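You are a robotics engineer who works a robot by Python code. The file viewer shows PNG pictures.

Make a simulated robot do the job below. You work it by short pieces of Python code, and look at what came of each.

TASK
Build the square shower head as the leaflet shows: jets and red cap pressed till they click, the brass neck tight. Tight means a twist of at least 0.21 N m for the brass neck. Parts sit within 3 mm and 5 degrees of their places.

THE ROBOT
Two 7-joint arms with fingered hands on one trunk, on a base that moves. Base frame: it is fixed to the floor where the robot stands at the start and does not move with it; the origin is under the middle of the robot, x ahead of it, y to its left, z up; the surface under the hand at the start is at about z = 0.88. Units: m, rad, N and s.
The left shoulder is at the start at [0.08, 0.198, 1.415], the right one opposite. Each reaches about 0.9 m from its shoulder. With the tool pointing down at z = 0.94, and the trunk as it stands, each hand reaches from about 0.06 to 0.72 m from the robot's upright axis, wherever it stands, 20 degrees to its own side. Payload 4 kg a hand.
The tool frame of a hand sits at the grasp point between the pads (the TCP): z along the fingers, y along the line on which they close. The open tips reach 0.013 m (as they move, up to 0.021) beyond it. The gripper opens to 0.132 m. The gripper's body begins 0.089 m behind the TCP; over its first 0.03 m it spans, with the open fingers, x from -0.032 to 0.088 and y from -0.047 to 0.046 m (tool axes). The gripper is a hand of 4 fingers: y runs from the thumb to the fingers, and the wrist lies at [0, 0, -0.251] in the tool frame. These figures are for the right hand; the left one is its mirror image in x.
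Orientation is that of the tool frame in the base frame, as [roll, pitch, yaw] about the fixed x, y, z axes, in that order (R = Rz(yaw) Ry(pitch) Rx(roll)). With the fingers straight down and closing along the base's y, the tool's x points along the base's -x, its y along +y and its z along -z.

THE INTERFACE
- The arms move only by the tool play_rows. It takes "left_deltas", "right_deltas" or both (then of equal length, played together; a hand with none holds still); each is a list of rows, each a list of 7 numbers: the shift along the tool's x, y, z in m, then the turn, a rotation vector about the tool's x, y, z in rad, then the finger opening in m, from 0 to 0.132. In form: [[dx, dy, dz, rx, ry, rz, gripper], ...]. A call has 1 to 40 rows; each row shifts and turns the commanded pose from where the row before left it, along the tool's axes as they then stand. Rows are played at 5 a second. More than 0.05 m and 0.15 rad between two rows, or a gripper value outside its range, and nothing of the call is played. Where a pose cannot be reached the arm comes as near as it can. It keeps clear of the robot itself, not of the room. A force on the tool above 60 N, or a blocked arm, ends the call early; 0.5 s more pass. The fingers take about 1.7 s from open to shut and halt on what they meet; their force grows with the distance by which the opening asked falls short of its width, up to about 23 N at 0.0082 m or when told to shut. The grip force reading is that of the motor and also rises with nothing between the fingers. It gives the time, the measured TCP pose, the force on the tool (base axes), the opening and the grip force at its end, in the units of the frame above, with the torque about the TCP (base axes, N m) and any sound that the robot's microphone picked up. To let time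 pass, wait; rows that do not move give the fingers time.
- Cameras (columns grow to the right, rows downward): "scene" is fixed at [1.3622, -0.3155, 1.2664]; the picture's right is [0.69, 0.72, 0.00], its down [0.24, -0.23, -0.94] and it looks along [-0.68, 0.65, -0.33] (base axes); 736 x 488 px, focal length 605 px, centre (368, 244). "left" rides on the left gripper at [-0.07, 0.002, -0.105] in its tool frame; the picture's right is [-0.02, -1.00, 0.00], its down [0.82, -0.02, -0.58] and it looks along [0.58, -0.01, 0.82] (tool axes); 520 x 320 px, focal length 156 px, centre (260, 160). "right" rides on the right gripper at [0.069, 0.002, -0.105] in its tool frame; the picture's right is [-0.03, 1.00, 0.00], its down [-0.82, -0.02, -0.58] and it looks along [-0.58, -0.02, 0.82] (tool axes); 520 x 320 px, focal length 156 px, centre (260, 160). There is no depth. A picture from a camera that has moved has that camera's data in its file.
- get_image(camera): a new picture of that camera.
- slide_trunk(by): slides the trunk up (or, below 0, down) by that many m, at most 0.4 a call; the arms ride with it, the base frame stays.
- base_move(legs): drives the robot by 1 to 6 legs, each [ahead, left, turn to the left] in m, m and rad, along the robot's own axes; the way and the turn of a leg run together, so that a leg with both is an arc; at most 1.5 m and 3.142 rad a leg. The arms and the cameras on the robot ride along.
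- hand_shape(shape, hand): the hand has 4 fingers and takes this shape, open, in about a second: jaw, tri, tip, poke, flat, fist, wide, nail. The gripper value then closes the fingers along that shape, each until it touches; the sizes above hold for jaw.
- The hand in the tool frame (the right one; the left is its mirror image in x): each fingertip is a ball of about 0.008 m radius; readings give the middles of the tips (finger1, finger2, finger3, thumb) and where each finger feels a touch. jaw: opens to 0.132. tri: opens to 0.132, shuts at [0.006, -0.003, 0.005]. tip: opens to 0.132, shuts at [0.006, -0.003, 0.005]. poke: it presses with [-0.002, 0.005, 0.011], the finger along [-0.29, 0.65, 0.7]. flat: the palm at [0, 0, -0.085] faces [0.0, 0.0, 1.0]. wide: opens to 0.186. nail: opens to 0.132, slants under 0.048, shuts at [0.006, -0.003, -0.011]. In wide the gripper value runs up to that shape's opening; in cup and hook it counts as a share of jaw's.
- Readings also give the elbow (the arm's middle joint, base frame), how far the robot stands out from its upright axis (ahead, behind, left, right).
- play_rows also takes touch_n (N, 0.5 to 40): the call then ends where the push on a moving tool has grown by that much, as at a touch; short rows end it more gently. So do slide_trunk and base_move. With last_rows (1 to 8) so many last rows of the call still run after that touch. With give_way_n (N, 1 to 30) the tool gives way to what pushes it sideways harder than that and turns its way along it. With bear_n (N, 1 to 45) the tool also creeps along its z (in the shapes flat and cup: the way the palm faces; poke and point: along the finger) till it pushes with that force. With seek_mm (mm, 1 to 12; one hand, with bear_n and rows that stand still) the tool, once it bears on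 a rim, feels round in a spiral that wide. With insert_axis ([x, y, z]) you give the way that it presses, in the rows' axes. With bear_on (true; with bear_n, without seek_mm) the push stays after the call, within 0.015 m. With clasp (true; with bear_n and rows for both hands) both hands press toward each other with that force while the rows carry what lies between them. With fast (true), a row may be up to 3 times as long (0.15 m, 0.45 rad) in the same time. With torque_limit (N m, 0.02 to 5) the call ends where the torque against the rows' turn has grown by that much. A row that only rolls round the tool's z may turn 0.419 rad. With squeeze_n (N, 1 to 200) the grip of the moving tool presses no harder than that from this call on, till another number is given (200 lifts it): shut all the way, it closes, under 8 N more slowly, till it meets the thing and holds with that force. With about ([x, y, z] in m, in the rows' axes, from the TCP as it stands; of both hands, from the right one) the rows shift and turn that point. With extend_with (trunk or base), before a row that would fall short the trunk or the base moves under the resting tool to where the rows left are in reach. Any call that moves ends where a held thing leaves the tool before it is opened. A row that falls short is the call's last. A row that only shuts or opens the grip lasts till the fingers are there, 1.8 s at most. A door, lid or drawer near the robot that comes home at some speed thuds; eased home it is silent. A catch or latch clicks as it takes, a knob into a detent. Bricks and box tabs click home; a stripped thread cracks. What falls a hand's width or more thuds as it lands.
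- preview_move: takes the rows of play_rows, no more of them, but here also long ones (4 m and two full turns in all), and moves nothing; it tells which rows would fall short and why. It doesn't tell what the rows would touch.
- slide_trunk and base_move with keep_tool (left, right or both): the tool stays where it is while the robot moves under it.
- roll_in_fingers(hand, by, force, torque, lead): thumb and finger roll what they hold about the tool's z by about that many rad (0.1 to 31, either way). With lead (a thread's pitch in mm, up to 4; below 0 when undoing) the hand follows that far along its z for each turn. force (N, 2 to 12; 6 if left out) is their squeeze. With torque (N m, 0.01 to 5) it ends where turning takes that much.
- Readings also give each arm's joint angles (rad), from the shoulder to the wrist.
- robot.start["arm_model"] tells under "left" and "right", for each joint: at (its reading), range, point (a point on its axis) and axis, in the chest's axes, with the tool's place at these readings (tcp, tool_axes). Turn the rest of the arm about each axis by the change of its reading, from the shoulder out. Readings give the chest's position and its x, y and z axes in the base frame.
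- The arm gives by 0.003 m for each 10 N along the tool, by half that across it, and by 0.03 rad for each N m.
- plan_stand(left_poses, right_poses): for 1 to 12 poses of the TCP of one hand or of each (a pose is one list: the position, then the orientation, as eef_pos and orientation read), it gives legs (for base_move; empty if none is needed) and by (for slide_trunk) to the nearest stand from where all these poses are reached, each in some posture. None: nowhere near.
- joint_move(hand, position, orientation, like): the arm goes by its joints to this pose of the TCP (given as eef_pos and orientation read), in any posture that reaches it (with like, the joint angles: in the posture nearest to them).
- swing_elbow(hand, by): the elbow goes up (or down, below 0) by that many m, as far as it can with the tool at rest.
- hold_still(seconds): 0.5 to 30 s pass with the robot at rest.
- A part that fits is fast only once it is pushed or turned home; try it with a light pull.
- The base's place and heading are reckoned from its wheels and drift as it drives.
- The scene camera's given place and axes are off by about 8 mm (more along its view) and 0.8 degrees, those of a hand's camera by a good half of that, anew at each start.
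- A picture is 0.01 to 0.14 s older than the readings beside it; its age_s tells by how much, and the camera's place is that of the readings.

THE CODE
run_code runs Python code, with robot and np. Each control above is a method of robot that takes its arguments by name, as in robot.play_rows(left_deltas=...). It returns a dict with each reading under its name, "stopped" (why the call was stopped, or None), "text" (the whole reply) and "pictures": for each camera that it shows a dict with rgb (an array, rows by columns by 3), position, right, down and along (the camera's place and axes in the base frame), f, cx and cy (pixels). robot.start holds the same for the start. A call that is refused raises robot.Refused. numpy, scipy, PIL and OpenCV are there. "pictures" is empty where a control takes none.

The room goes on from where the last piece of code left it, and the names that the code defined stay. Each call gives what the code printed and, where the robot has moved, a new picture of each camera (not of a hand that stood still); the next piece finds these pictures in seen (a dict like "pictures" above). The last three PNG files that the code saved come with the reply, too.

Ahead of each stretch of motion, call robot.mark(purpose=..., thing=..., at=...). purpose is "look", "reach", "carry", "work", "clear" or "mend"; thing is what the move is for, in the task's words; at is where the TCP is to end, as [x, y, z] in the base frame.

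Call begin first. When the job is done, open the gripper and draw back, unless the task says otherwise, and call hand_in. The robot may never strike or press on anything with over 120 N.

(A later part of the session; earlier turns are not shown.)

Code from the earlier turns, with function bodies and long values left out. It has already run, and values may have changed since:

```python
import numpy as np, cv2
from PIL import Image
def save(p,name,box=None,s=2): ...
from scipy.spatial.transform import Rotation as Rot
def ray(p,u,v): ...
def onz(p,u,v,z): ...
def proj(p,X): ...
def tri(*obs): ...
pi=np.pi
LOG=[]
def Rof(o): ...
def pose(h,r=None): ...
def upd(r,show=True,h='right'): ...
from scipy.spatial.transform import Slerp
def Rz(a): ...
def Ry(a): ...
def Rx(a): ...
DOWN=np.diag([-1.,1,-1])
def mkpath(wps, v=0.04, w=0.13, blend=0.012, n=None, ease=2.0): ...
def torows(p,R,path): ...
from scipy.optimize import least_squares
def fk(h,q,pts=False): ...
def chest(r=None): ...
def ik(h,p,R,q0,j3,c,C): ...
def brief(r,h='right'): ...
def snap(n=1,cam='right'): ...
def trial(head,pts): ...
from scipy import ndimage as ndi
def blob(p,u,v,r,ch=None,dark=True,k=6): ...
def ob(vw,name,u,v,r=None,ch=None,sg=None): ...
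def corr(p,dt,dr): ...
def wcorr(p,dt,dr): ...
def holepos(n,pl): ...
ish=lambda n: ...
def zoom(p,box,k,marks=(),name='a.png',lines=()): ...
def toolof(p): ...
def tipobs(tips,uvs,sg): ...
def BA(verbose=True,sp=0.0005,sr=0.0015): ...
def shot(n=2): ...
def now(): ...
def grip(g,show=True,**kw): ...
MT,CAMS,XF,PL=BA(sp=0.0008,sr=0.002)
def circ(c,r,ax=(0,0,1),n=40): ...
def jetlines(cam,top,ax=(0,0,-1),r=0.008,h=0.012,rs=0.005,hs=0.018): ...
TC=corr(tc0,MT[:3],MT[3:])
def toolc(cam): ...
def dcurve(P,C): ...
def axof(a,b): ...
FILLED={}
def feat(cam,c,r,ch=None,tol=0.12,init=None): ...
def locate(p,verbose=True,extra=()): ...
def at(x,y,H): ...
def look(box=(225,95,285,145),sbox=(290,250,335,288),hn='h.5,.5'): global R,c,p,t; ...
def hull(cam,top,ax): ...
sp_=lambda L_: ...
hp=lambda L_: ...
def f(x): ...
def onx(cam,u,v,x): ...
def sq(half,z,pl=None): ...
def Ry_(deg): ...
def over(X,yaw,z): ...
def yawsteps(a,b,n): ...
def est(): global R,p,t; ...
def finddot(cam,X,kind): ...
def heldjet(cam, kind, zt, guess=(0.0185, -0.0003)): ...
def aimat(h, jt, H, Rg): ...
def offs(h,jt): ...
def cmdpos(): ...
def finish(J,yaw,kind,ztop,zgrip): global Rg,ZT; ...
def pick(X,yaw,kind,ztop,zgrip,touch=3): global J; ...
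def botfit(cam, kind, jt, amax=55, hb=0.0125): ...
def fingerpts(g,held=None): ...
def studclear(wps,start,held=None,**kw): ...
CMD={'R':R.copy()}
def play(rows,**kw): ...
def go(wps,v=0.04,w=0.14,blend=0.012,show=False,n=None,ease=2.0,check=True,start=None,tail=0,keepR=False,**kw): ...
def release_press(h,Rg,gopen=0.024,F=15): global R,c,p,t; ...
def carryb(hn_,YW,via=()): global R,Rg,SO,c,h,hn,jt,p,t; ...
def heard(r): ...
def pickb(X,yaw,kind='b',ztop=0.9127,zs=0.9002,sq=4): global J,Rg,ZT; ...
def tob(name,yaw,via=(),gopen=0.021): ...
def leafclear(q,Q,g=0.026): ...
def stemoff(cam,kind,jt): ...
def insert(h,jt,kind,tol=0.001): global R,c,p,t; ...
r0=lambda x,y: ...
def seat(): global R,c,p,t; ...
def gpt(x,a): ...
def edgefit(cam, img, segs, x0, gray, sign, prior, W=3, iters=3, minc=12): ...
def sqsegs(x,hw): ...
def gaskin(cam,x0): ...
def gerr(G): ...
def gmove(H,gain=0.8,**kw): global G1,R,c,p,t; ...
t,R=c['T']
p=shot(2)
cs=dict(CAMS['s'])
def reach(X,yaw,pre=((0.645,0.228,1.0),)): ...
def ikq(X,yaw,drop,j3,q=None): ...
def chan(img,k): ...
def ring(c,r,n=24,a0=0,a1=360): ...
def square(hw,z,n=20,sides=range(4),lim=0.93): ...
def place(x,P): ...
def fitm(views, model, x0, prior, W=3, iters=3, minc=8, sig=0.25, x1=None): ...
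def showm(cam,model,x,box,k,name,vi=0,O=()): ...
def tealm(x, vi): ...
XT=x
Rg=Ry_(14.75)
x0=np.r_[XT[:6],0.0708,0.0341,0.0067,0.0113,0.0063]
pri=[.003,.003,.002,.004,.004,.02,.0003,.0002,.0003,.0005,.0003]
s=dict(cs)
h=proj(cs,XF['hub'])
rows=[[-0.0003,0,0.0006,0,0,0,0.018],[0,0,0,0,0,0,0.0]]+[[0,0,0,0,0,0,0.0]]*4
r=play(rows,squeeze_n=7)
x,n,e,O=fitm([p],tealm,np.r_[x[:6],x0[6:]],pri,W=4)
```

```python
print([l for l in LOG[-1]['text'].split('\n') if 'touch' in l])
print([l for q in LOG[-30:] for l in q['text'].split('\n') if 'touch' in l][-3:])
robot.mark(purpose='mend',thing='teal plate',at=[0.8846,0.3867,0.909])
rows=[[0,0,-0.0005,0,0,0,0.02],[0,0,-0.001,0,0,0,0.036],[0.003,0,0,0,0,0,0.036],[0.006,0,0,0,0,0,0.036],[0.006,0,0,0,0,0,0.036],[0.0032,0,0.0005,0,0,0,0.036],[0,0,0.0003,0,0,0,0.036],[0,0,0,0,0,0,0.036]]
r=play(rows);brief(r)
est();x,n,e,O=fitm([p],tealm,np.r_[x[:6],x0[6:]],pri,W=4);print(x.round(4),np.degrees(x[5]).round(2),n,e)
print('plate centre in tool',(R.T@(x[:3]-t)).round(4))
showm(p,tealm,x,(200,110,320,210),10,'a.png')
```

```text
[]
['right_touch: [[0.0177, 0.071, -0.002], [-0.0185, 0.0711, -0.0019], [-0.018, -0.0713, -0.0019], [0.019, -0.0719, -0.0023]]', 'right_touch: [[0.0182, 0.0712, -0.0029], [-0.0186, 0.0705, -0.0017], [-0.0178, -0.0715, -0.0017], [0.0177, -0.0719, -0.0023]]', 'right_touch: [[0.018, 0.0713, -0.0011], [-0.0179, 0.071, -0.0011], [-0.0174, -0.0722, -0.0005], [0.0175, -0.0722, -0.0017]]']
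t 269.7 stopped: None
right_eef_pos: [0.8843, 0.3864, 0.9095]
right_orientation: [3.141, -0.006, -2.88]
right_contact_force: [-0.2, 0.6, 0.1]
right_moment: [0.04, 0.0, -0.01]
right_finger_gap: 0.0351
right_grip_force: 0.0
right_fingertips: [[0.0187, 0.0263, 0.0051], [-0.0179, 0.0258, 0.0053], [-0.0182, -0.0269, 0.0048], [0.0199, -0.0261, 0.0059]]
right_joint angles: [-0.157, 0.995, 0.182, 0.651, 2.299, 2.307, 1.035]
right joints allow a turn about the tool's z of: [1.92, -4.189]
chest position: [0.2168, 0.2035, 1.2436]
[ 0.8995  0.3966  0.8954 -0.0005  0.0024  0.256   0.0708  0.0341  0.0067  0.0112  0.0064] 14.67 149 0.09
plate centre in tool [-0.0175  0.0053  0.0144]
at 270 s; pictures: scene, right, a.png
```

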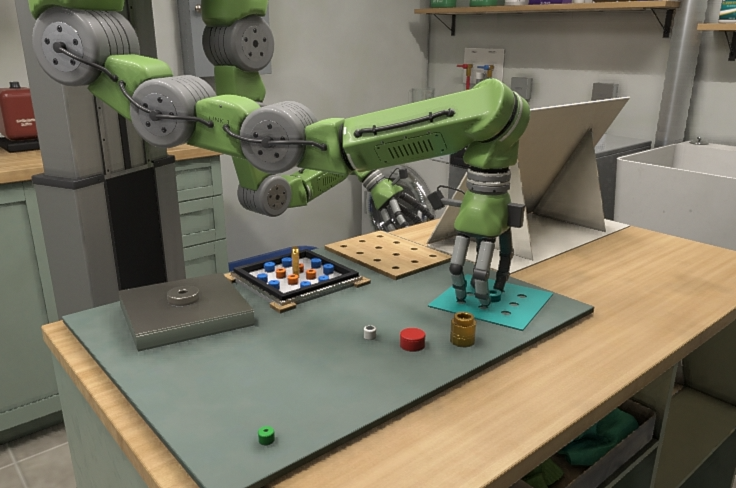

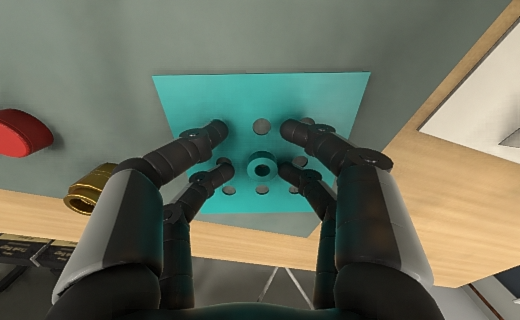

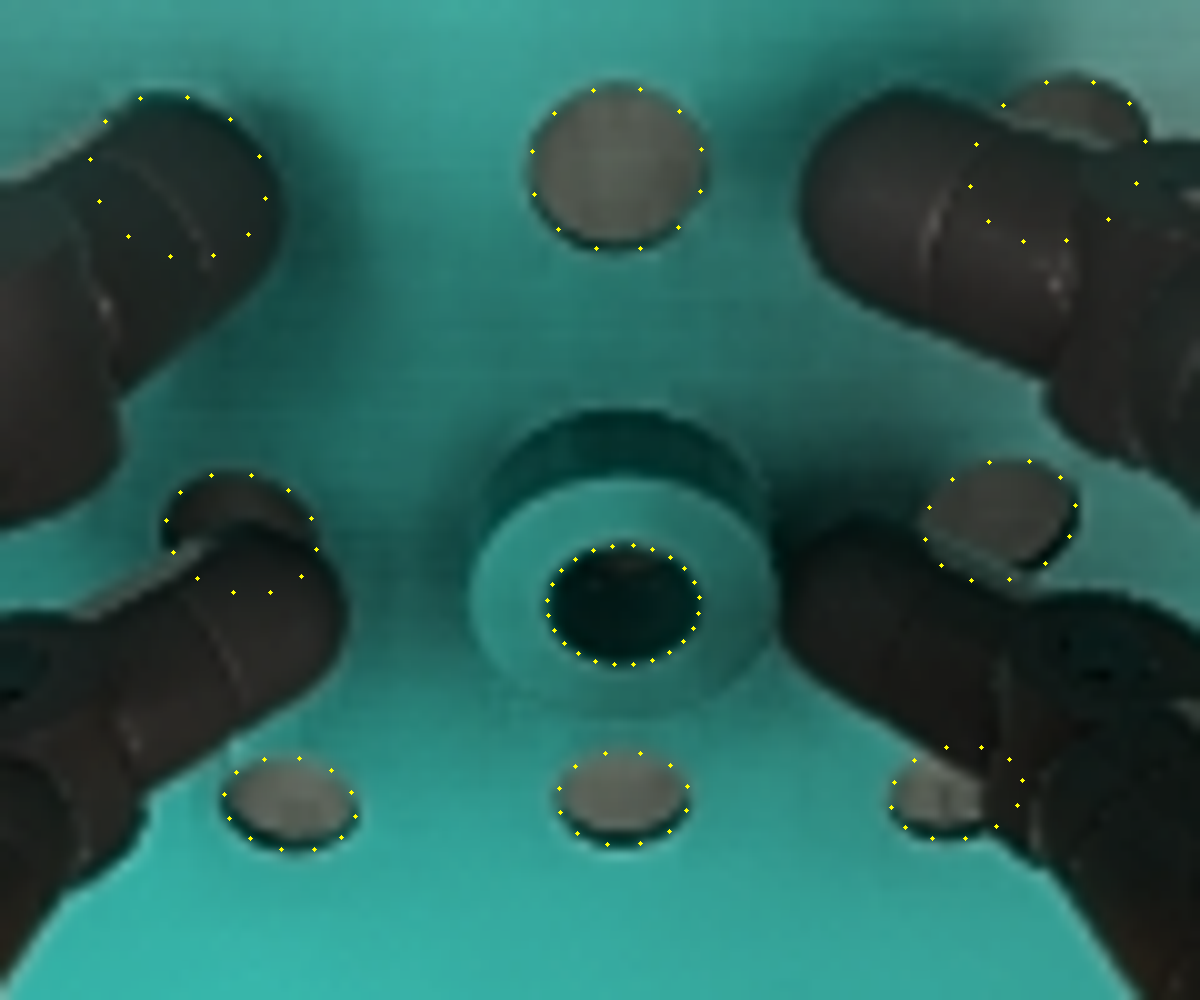

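```python
robot.mark(purpose='reach',thing='teal plate',at=[0.883,0.392,0.909])
rows=[[0.0003,0.003,0.0004,0,0,0,0.036],[0.0002,0.0023,0.0005,0,0,0,0.033],[0,0,0,0,0,0,0.0]]+[[0,0,0,0,0,0,0.0]]*4
r=play(rows,squeeze_n=6);brief(r)
est();x,n,e,O=fitm([p],tealm,np.r_[x[:6],x0[6:]],pri,W=4);print(x.round(4),np.degrees(x[5]).round(2),n,e)
print('plate centre in tool',(R.T@(x[:3]-t)).round(4))
showm(p,tealm,x,(200,110,320,210),10,'a.png')
```

```text
t 276.3 stopped: None
right_eef_pos: [0.8837, 0.3918, 0.9084]
right_orientation: [3.141, -0.006, -2.88]
right_contact_force: [0.3, -0.5, -0.1]
right_mean force: [-0.04, -0.18, 0.24]
right_moment: [0.01, 0.0, -0.03]
right_finger_gap: 0.0053
right_grip_force: 6.5
right_fingertips: [[0.018, 0.0071, 0.0053], [-0.0177, 0.02, 0.0037], [-0.0183, -0.0175, 0.0054], [0.019, -0.005, 0.0048]]
right_touch: [-, [-0.0171, 0.0131, 0.0047], [-0.0168, -0.013, 0.005], -]
right_joint angles: [-0.166, 1.004, 0.173, 0.646, 2.304, 2.299, 1.047]
right joints allow a turn about the tool's z of: [1.92, -4.189]
chest position: [0.2168, 0.2035, 1.2436]
[ 0.8999  0.3961  0.8951 -0.0009  0.0019  0.2647  0.0708  0.0341  0.0068  0.0112  0.0064] 15.16 121 0.09
plate centre in tool [-0.0174  0.0003  0.0139]
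at 276 s; pictures: scene, right, a.png
```

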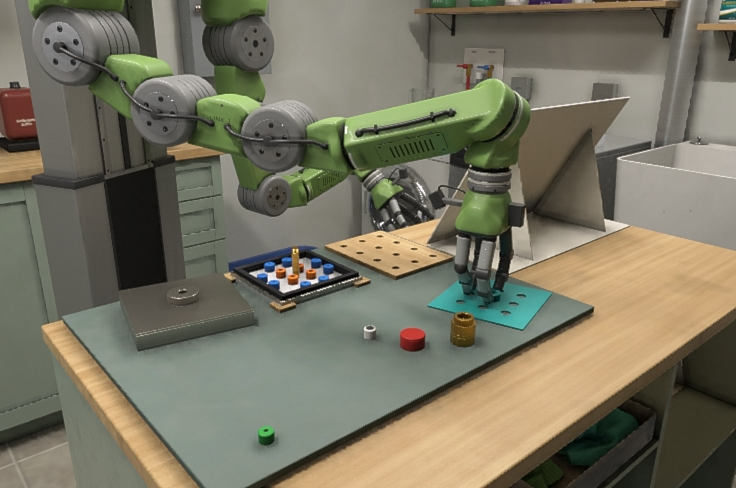

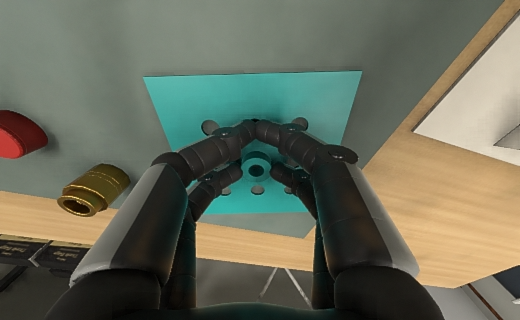

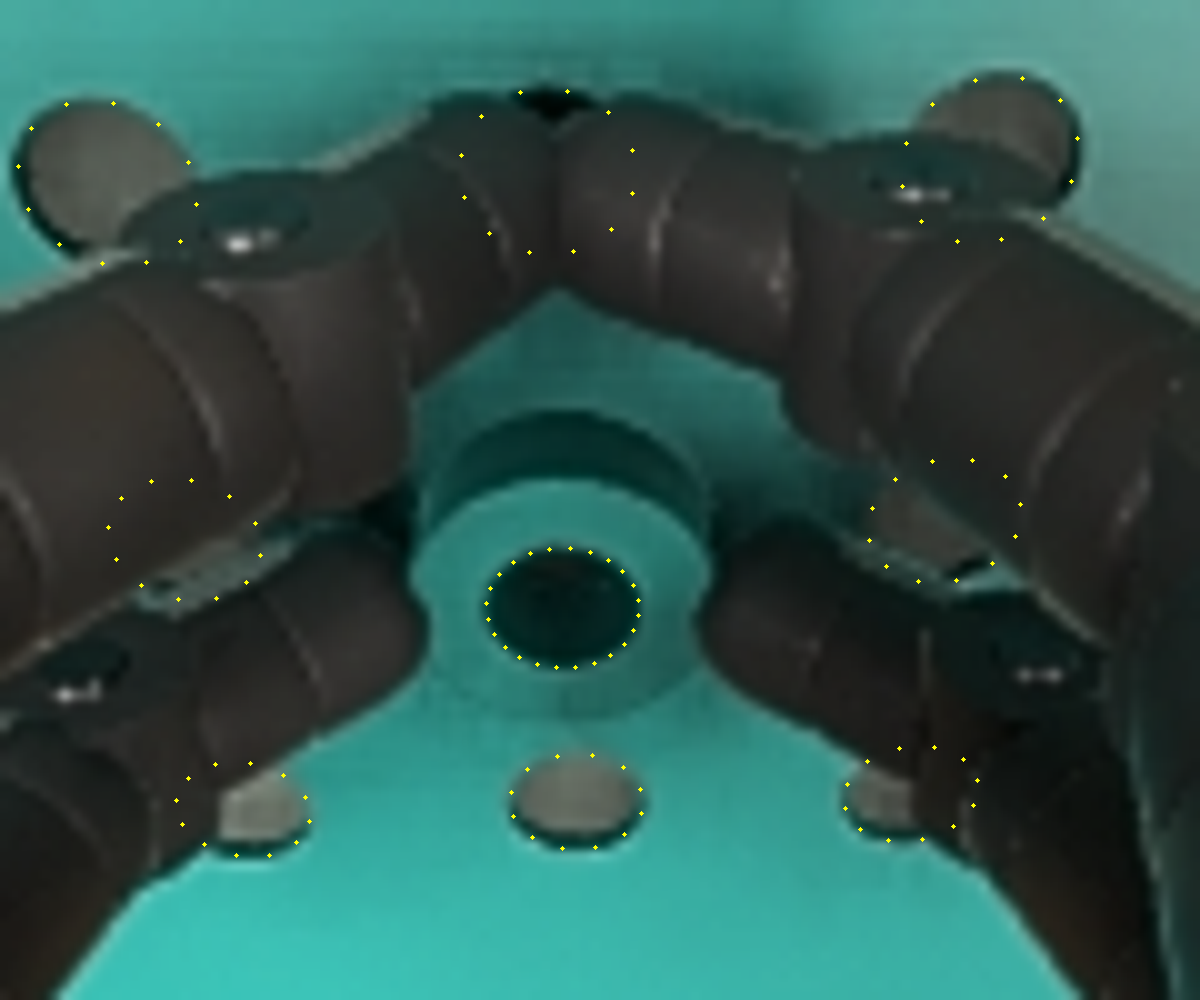

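```python
robot.mark(purpose='carry',thing='teal plate',at=[0.6277,0.2292,0.927])
def tealin(x1=None):
    # teal plate in the tool frame, from the hand picture alone
    global XTT
    est();Fm=DOWN # flip: tool -> upright frame
    cam=dict(p);cam.update(position=DOWN@TC['position'],right=DOWN@TC['right'],down=DOWN@TC['down'],along=DOWN@TC['along'])
    x,n,e,O=fitm([cam],tealm,np.r_[XTT[:6],0.0708,0.0341,0.00675,0.0112,0.0064],[.003,.003,.002,.05,.05,.05,1e-4,1e-4,2e-4,2e-4,2e-4],W=4,iters=4)
    XTT=x;print('teal in hand',x[:3].round(4),np.degrees(x[3:6]).round(2),n,e);return cam,x
XTT=np.r_[0.0174,0.0003,-0.0139,0,0,0.003]
cam,x=tealin()
r=go([(t+[0,0,0.03],R,0.0),((0.866,0.378,0.976),R,0.0)],start=(t,R),v=0.016,blend=0.008,ease=3,tail=1);brief(r)
cam,x=tealin();showm(cam,tealm,x,(120,50,400,230),5,'a.png')
```

```text
teal in hand [ 0.0174  0.0003 -0.0139] [-0.01 -0.12  0.21] 120 0.09
t 278.5 stopped: None
right_eef_pos: [0.8644, 0.379, 0.9758]
right_orientation: [3.141, -0.006, -2.88]
right_contact_force: [0.6, -0.3, -0.6]
right_moment: [0.02, 0.04, 0.03]
right_finger_gap: 0.005
right_grip_force: 5.5
right_fingertips: [[0.018, 0.0071, 0.0053], [-0.0177, 0.02, 0.0037], [-0.0183, -0.0175, 0.0054], [0.019, -0.005, 0.0048]]
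right_touch: [-, [-0.0172, 0.0126, 0.0044], [-0.0163, -0.0126, 0.0047], -]
right_joint angles: [-0.162, 0.864, 0.511, 0.618, 2.039, 2.649, 0.78]
right joints allow a turn about the tool's z of: [2.269, -4.014]
chest position: [0.2168, 0.2035, 1.2436]
teal in hand [ 0.0173  0.0003 -0.0143] [ 0.14 -0.13  0.41] 125 0.09
at 279 s; pictures: scene, right, a.png
```

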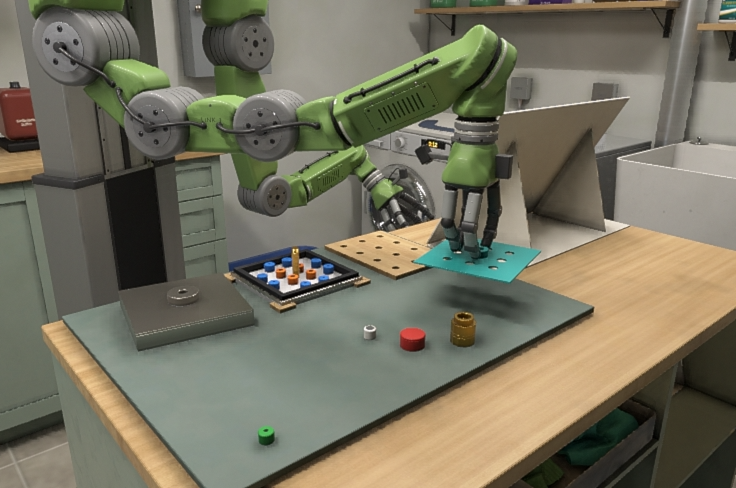

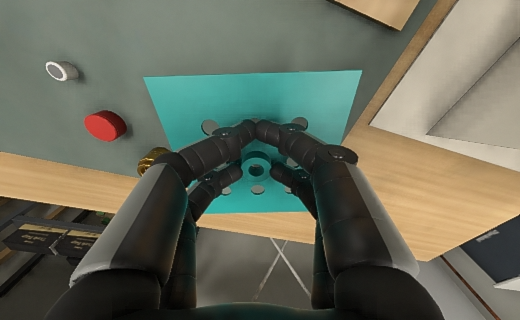

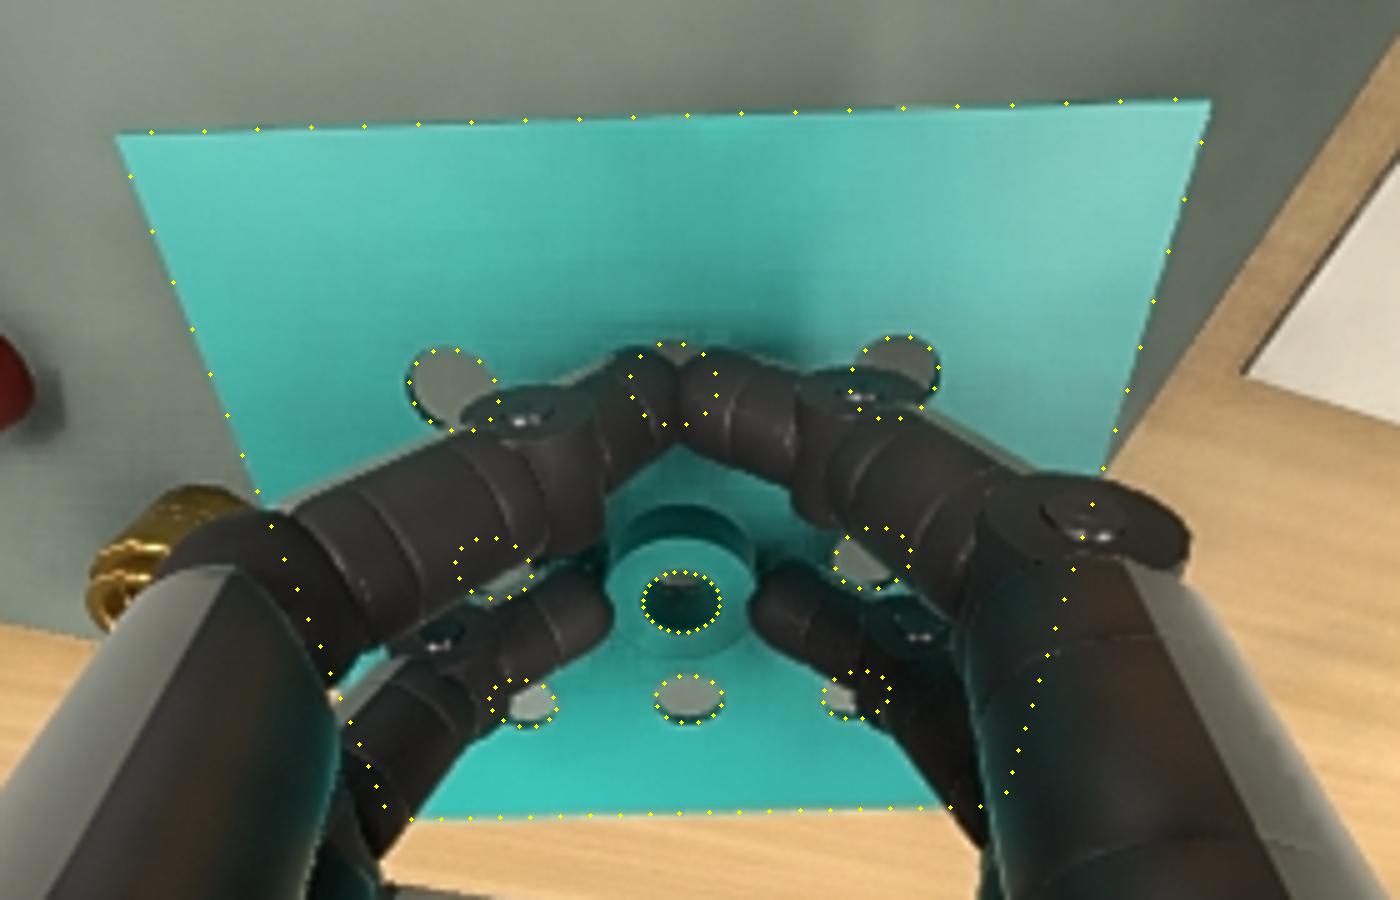

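```python
r=upd(robot.slide_trunk(by=0.18,keep_tool='right'),False);brief(r)
cam,x=tealin()
assert abs(x[2]+0.0143)<0.0012
CMD['R']=Slerp([0,1],Rot.from_matrix([CMD['R'],R])) (0.5).as_matrix()
def handfor(Xc,yaw,x):
    # hand pose that puts the part (pose x in the upright hand frame) level at Xc with this yaw
    Qp=(Rot.from_rotvec([x[3],x[4],0])*Rot.from_rotvec([0,0,x[5]])).as_matrix();U=Rz(yaw)@Qp.T
    return np.array(Xc)-U@x[:3],U@DOWN
STUD=np.array([0.6452,0.2284,0.949]);YP=-0.0499
q,Q=handfor([*STUD[:2],0.957],YP,x);print(q)
r=go([(q+[0.04,0.025,0.005],Q,0.0),(q,Q,0.0)],start=(t,R),v=0.026,ease=3,tail=2);brief(r)
cam,x=tealin();print(t,R@DOWN.T)
Image.fromarray(p['rgb']).resize((1560,960),Image.BICUBIC).save('a.png')
s=dict(cs);s['rgb']=snap(4,'scene')['rgb'];zoom(s,(215,205,385,315),8,name='b.png')
```

```text
t 281.9 stopped: None
right_eef_pos: [0.8642, 0.3794, 0.9753]
right_orientation: [3.141, -0.006, -2.88]
right_contact_force: [-0.4, -0.1, -0.3]
right_moment: [0.03, -0.02, 0.0]
right_finger_gap: 0.005
right_grip_force: 6.1
right_fingertips: [[0.018, 0.0071, 0.0053], [-0.0177, 0.02, 0.0037], [-0.0183, -0.0175, 0.0054], [0.019, -0.005, 0.0048]]
right_touch: [-, [-0.0166, 0.0127, 0.0035], [-0.0166, -0.013, 0.005], -]
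right_joint angles: [-0.164, 0.887, 0.037, 0.724, 2.47, 2.023, 1.211]
chest position: [0.2173, 0.2045, 1.4199]
teal in hand [ 0.0172  0.0003 -0.0143] [ 0.13 -0.03  0.45] 125 0.09
[0.628  0.2291 0.9713]
t 285.9 stopped: None
right_eef_pos: [0.6276, 0.2282, 0.9734]
right_orientation: [-3.136, 0.004, 3.087]
right_contact_force: [-0.1, 0.5, -0.6]
right_mean force: [-0.09, -0.13, -0.49]
right_moment: [0.0, 0.0, 0.0]
right_finger_gap: 0.005
right_grip_force: 6.4
right_fingertips: [[0.018, 0.0071, 0.0053], [-0.0177, 0.02, 0.0037], [-0.0183, -0.0175, 0.0054], [0.019, -0.005, 0.0048]]
right_touch: [-, [-0.0162, 0.0129, 0.0037], [-0.0172, -0.0129, 0.0051], -]
right_joint angles: [-0.18, -0.475, 0.866, 1.609, 2.016, 2.667, 1.098]
right joints allow a turn about the tool's z of: [1.92, -4.363]
chest position: [0.215, 0.2044, 1.421]
teal in hand [ 0.0169  0.0003 -0.0144] [-0.02 -0.11  0.89] 120 0.1
[0.6267 0.2282 0.9726] [[ 0.9984  0.0558 -0.0024]
 [-0.0558  0.9984  0.0057]
 [ 0.0028 -0.0056  1.    ]]
at 286 s; pictures: scene, right, left, a.png, b.png
```

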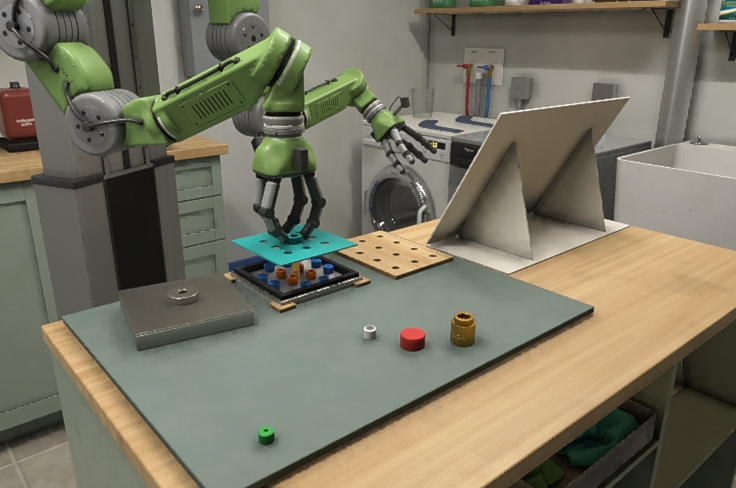

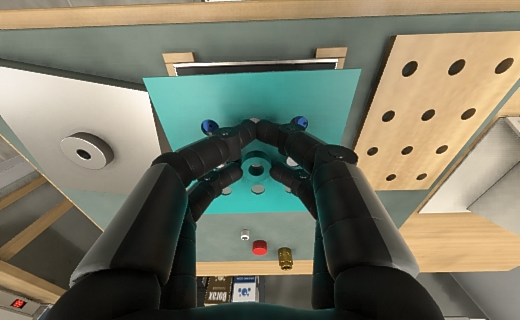

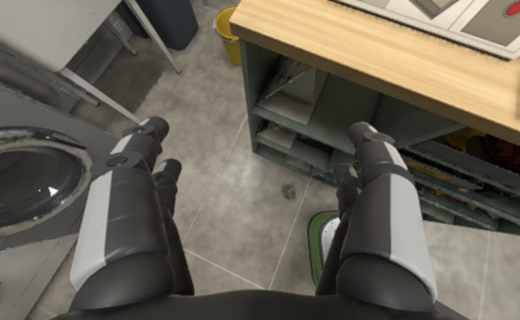

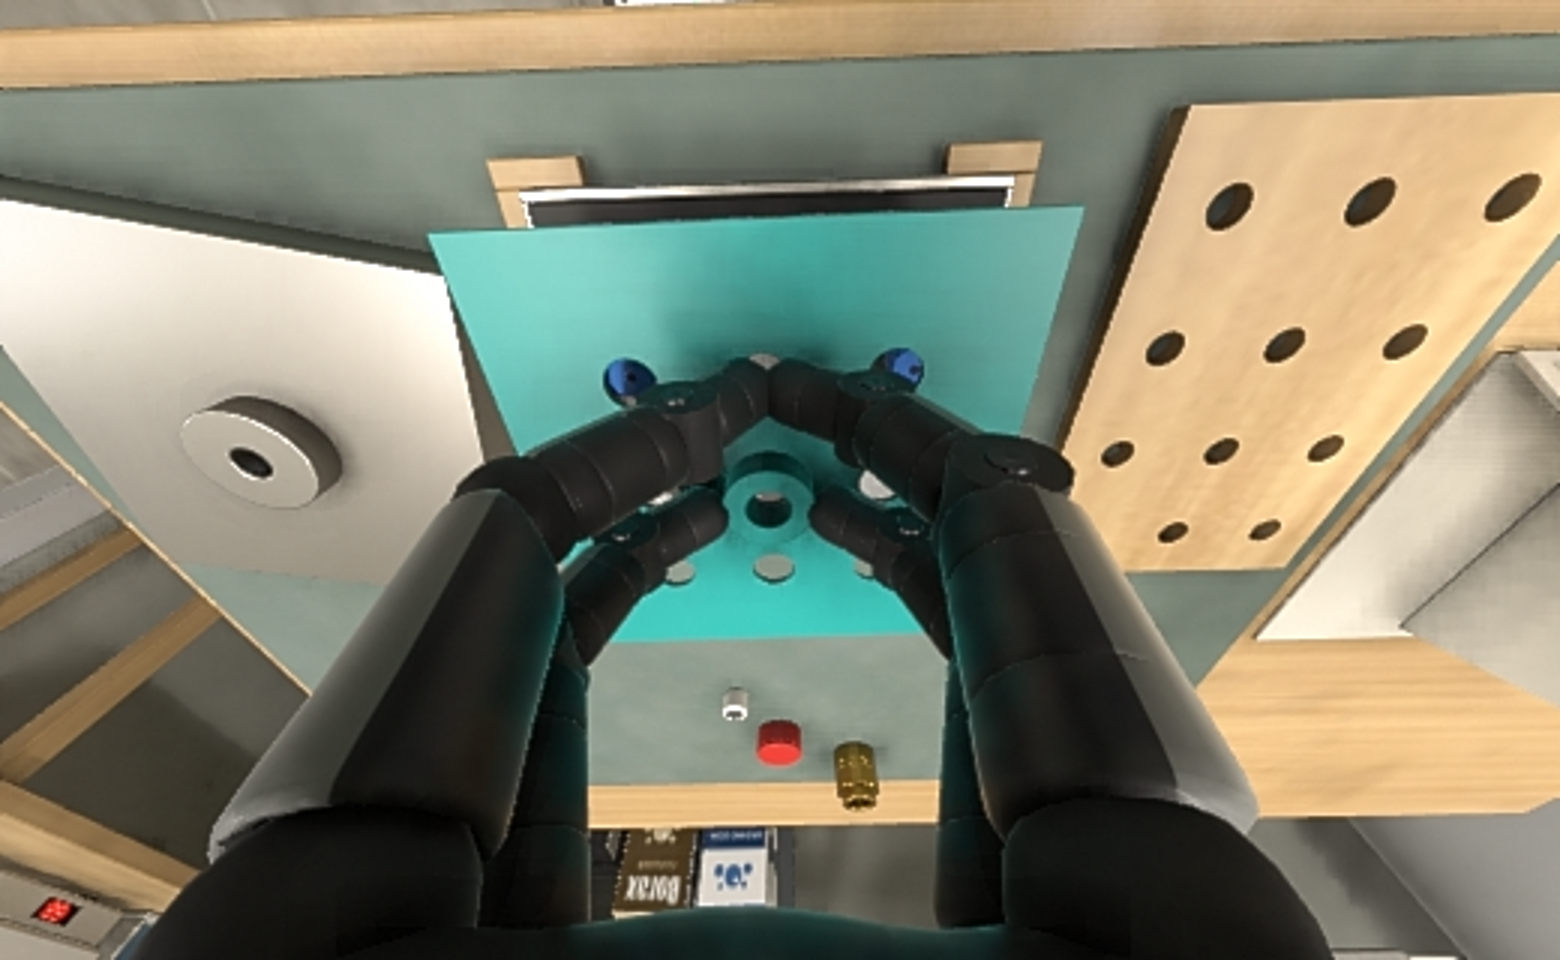

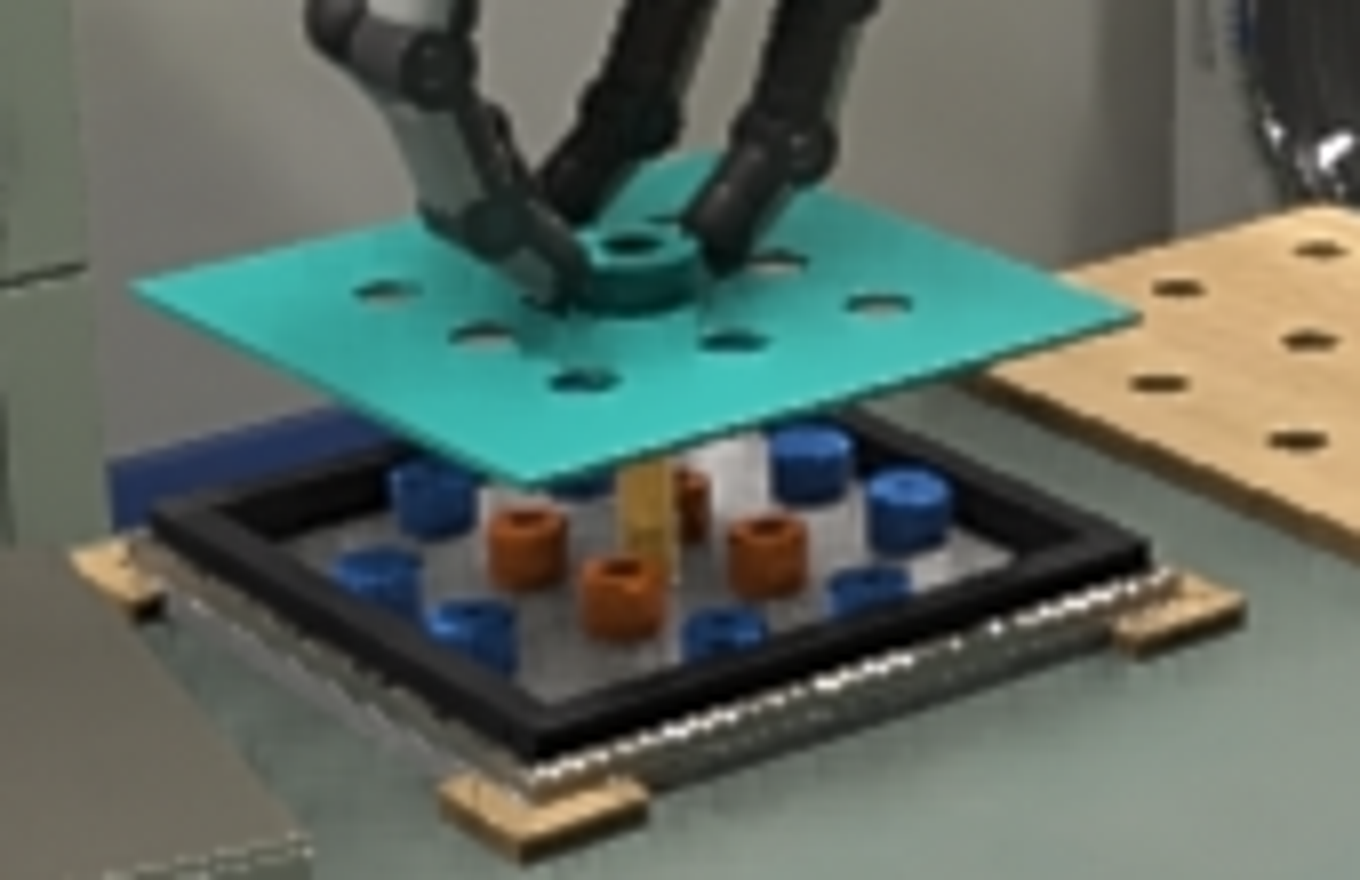

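```python
def inbase(x,t,R):
    U=R@DOWN.T;Qp=U@(Rot.from_rotvec([x[3],x[4],0])*Rot.from_rotvec([0,0,x[5]])).as_matrix();yaw=np.arctan2(Qp[1,0],Qp[0,0])
    return np.r_[t+U@x[:3],Rot.from_matrix(Qp@Rz(-yaw)).as_rotvec()[:2],yaw]
xb=inbase(XTT,t,R);print('FK',xb[:3].round(4),np.degrees(xb[3:]).round(2))
xs,n,e,O=fitm([s],tealm,np.r_[xb,0.0708,0.0341,0.00675,0.0112,0.0064],[.003,.003,.0007,.01,.01,.02,1e-4,1e-4,2e-4,2e-4,2e-4],W=3);print('scene',xs[:3].round(4),np.degrees(xs[3:6]).round(2),n,e)
def rimm(x,vi):
    hw=x[6];M=[(*square(hw,0,30,[2],0.96),'lum',-1)]
    for sy in (1,-1): M.append((np.array([[a,sy*hw,0] for a in np.linspace(-0.072,-0.058,10)]),np.tile([0,sy,0.],(10,1)),'lum',-1))
    return M
xr,n,e,O=fitm([p],rimm,[*PL[:2],0.9032,0,0,YP,0.075],[.003,.003,.0003,.001,.001,.02,.0005],W=2);print('rim seen',xr[:3].round(4),np.degrees(xr[5]).round(2),xr[6].round(4),n,e)
showm(p,rimm,xr,(155,40,355,90),8,'a.png')
ex=[]
for nme in FILLED:
    X=holepos(nme,PL)+[0,0,FILLED[nme]];u=proj(p,X)
    if abs(u[1]-125)<10: print(nme,u.round(2))
zoom(p,(195,110,315,140),13,marks=[proj(p,holepos(nme,PL)+[0,0,FILLED[nme]]) for nme in FILLED],name='b.png')
showm(s,tealm,xs,(225,215,365,285),10,'c.png')
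```

```text
FK [0.6437 0.2275 0.9583] [-0.35 -0.24 -2.31]
scene [0.6467 0.2253 0.9589] [-0.1  -0.34 -2.73] 158 0.2
rim seen [0.6455 0.2283 0.9034] -2.88 0.0761 38 0.1
h-.5,.5 [273.   125.06]
h-.5,-.5 [241.71 125.89]
h-.5,1 [304.45 124.22]
h-.5,-1 [210.56 126.71]
at 286 s; pictures: a.png, b.png, c.png
```

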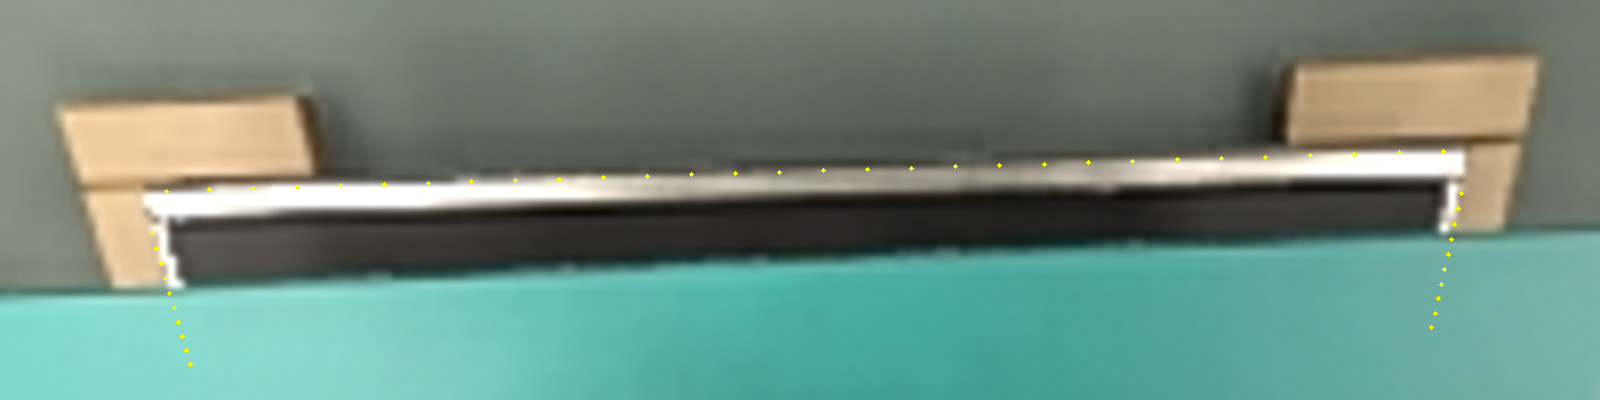

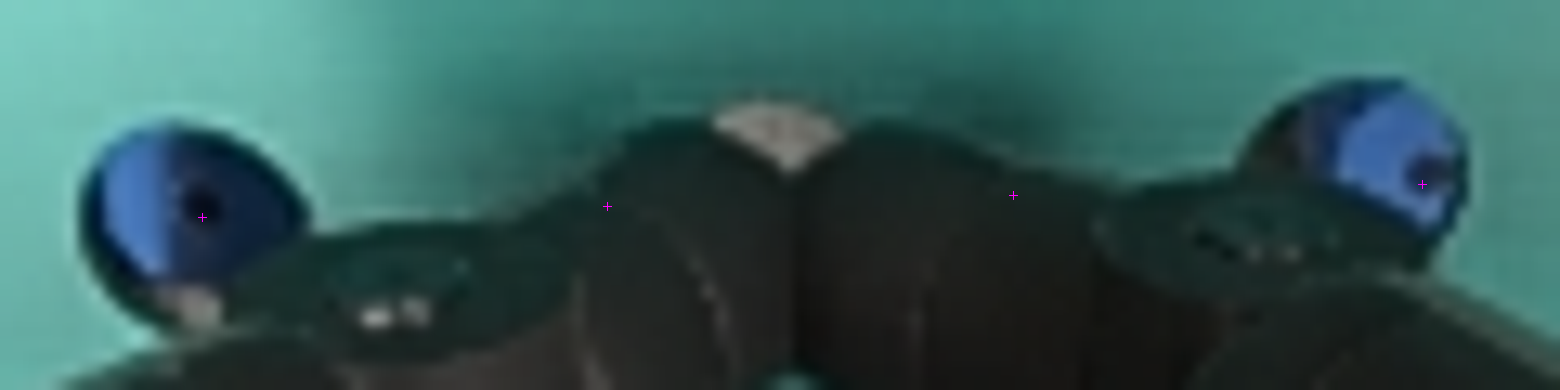

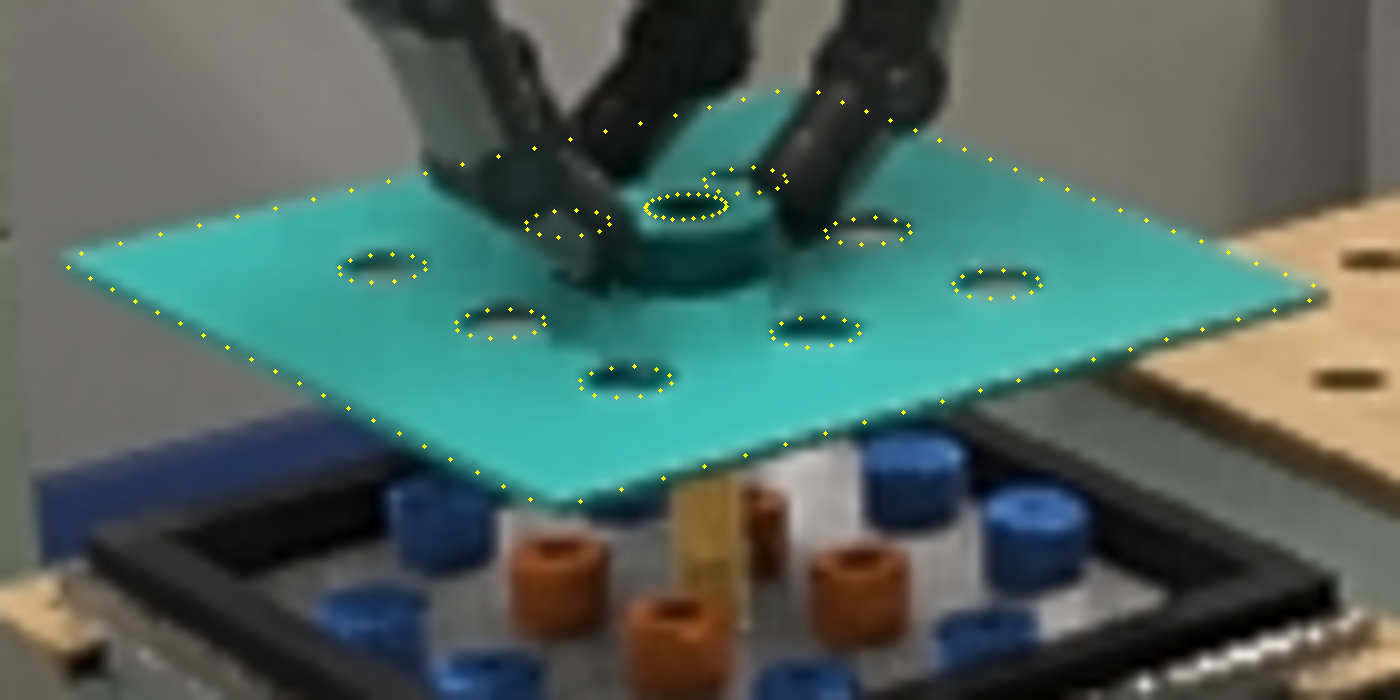

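```python
tb=t+[0.0007,0,0]   # hand place after the check on the blue jets and the scene picture
q,Q=handfor([*STUD[:2],0.9535],YP,XTT)
q2=q+[0,0,-0.014]
print(q-tb)
r=go([(q,Q,0.0),(q2,Q,0.0)],start=(tb,R),v=0.003,blend=0.001,tail=1,touch_n=2.5);brief(r)
cam,x=tealin();xb=inbase(XTT,t,R);print('FK',xb[:3].round(4),np.degrees(xb[3:]).round(2))
zoom(p,(160,40,360,215),7,name='a.png')
```

```text
[ 0.0009  0.001  -0.0047]
t 288.4 stopped: None
right_eef_pos: [0.6295, 0.2293, 0.9525]
right_orientation: [3.138, -0.002, 3.075]
right_contact_force: [0.8, 0.1, -2.0]
right_moment: [-0.01, 0.03, 0.02]
right_finger_gap: 0.0049
right_grip_force: 6.0
right_fingertips: [[0.018, 0.0071, 0.0053], [-0.0177, 0.02, 0.0037], [-0.0172, -0.0194, 0.006], [0.019, -0.005, 0.0048]]
right_touch: [-, [-0.0158, 0.0133, 0.0038], [-0.0157, -0.0126, 0.0055], -]
right_joint angles: [-0.176, -0.422, 0.754, 1.637, 2.098, 2.58, 1.178]
right joints allow a turn about the tool's z of: [1.92, -4.538]
chest position: [0.215, 0.2043, 1.421]
teal in hand [ 0.0163 -0.0001 -0.0142] [0.01 0.71 0.85] 124 0.1
FK [0.6457 0.2285 0.938 ] [ 0.19  0.77 -2.95]
at 288 s; pictures: scene, right, a.png
```

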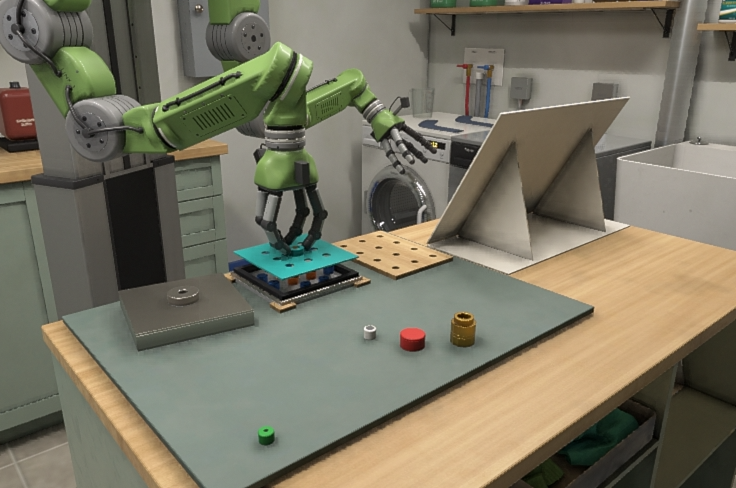

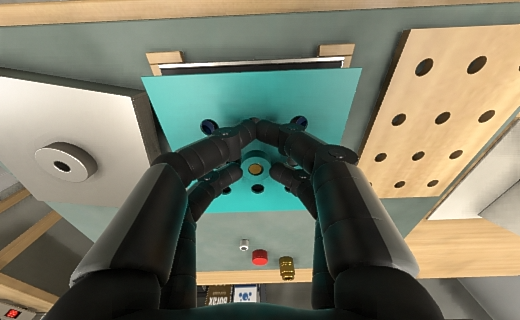

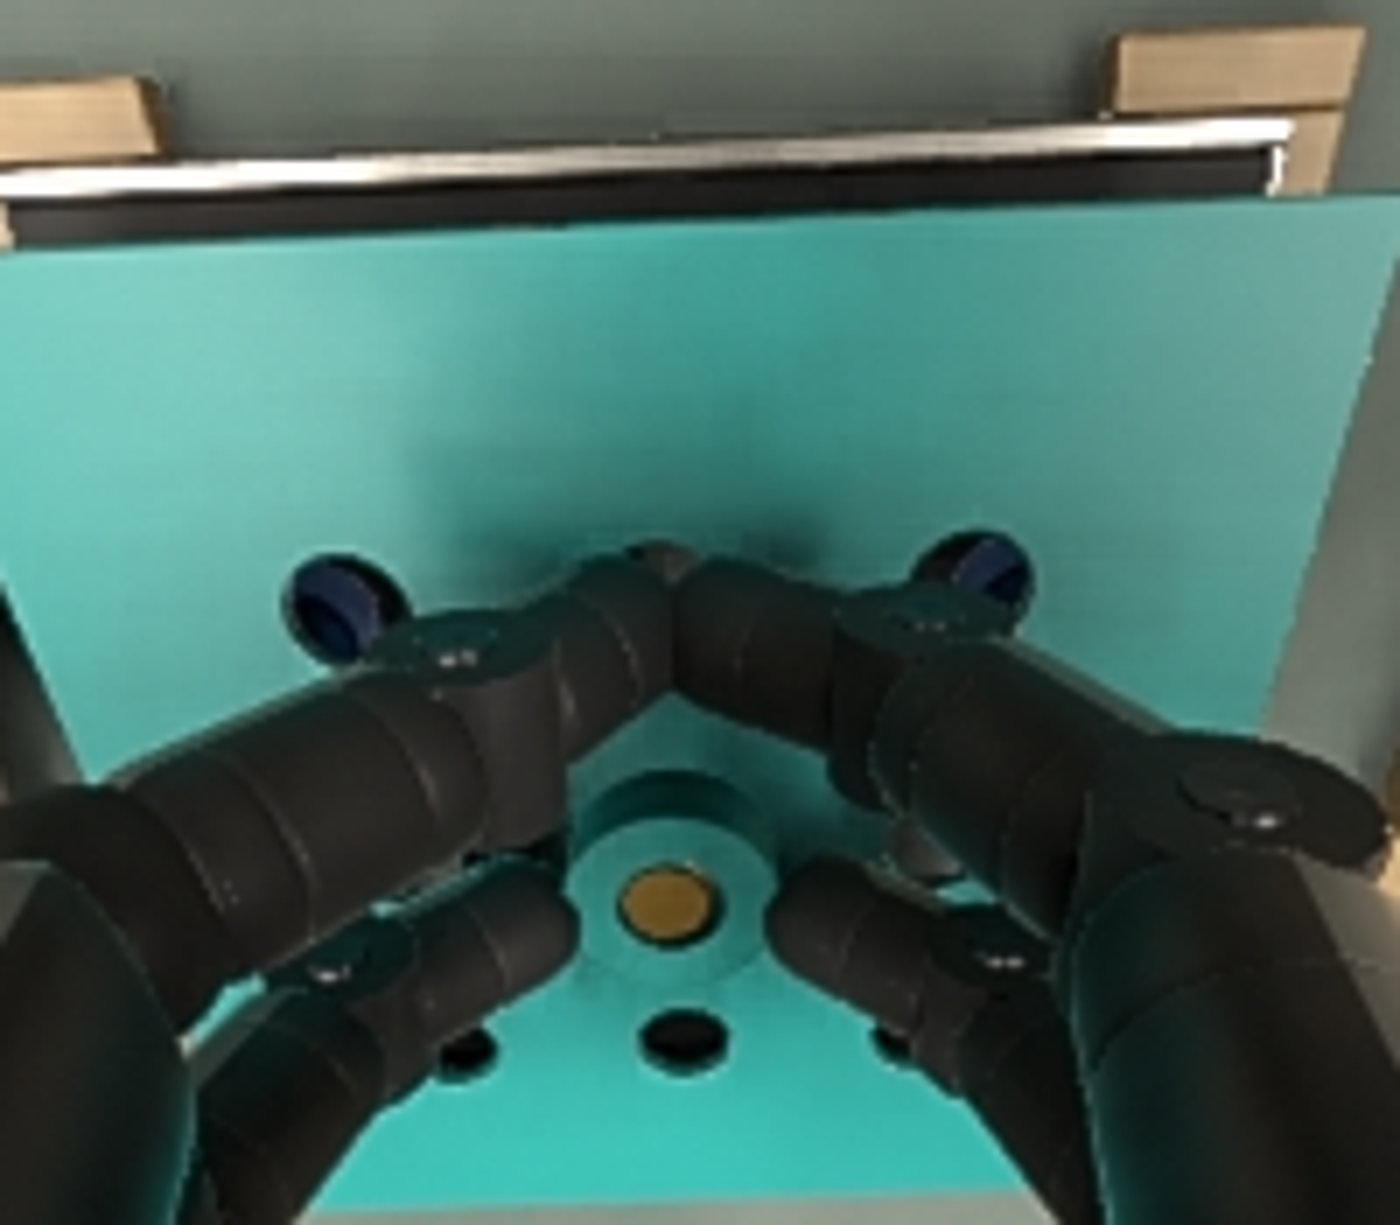

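```python
d=R.T@np.array([-0.0003,0,-1.0])
rows=[[*(d*k),0,0,0,0.0] for k in (0.003,0.005,0.005,0.005,0.003,0.002,0.002,0.0015,0.001)]
rows[1][0]+=0.0002
r=play(rows,touch_n=2.5);brief(r)
cam,x=tealin();xb=inbase(XTT,t,R);print('FK',xb[:3].round(4),np.degrees(xb[3:]).round(2))
zoom(p,(120,30,400,225),5,name='a.png')
s=dict(cs);s['rgb']=snap(4,'scene')['rgb'];zoom(s,(215,205,385,315),8,name='b.png')
```

```text
t 290.8 stopped: stopped in row 9 (right hand): the force on the tool changed by as much as was asked; the commanded pose now lies on the row's line, as far along as the tool got
right_eef_pos: [0.6289, 0.2301, 0.9277]
right_orientation: [3.138, 0.0, 3.075]
right_contact_force: [1.6, -0.3, 0.3]
right_moment: [0.04, -0.01, -0.01]
right_finger_gap: 0.0053
right_grip_force: 5.4
right_fingertips: [[0.018, 0.0071, 0.0053], [-0.0173, 0.0183, 0.004], [-0.0177, -0.0179, 0.0042], [0.019, -0.005, 0.0048]]
right_touch: [-, [-0.0161, 0.0132, 0.0035], [-0.0161, -0.0124, 0.0039], -]
right_joint angles: [-0.176, -0.38, 0.635, 1.656, 2.196, 2.456, 1.276]
right joints allow a turn about the tool's z of: [1.745, -4.538]
chest position: [0.215, 0.2043, 1.421]
stopped in row 9 (right hand): the force on the tool changed by as much as was asked; the commanded pose now lies on the row's line, as far along as the tool got
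teal in hand [ 0.0153 -0.0001 -0.0132] [-0.3   0.02  0.11] 109 0.1
FK [0.6433 0.2292 0.9136] [-0.07  0.05 -3.64]
at 291 s; pictures: scene, right, a.png, b.png
```

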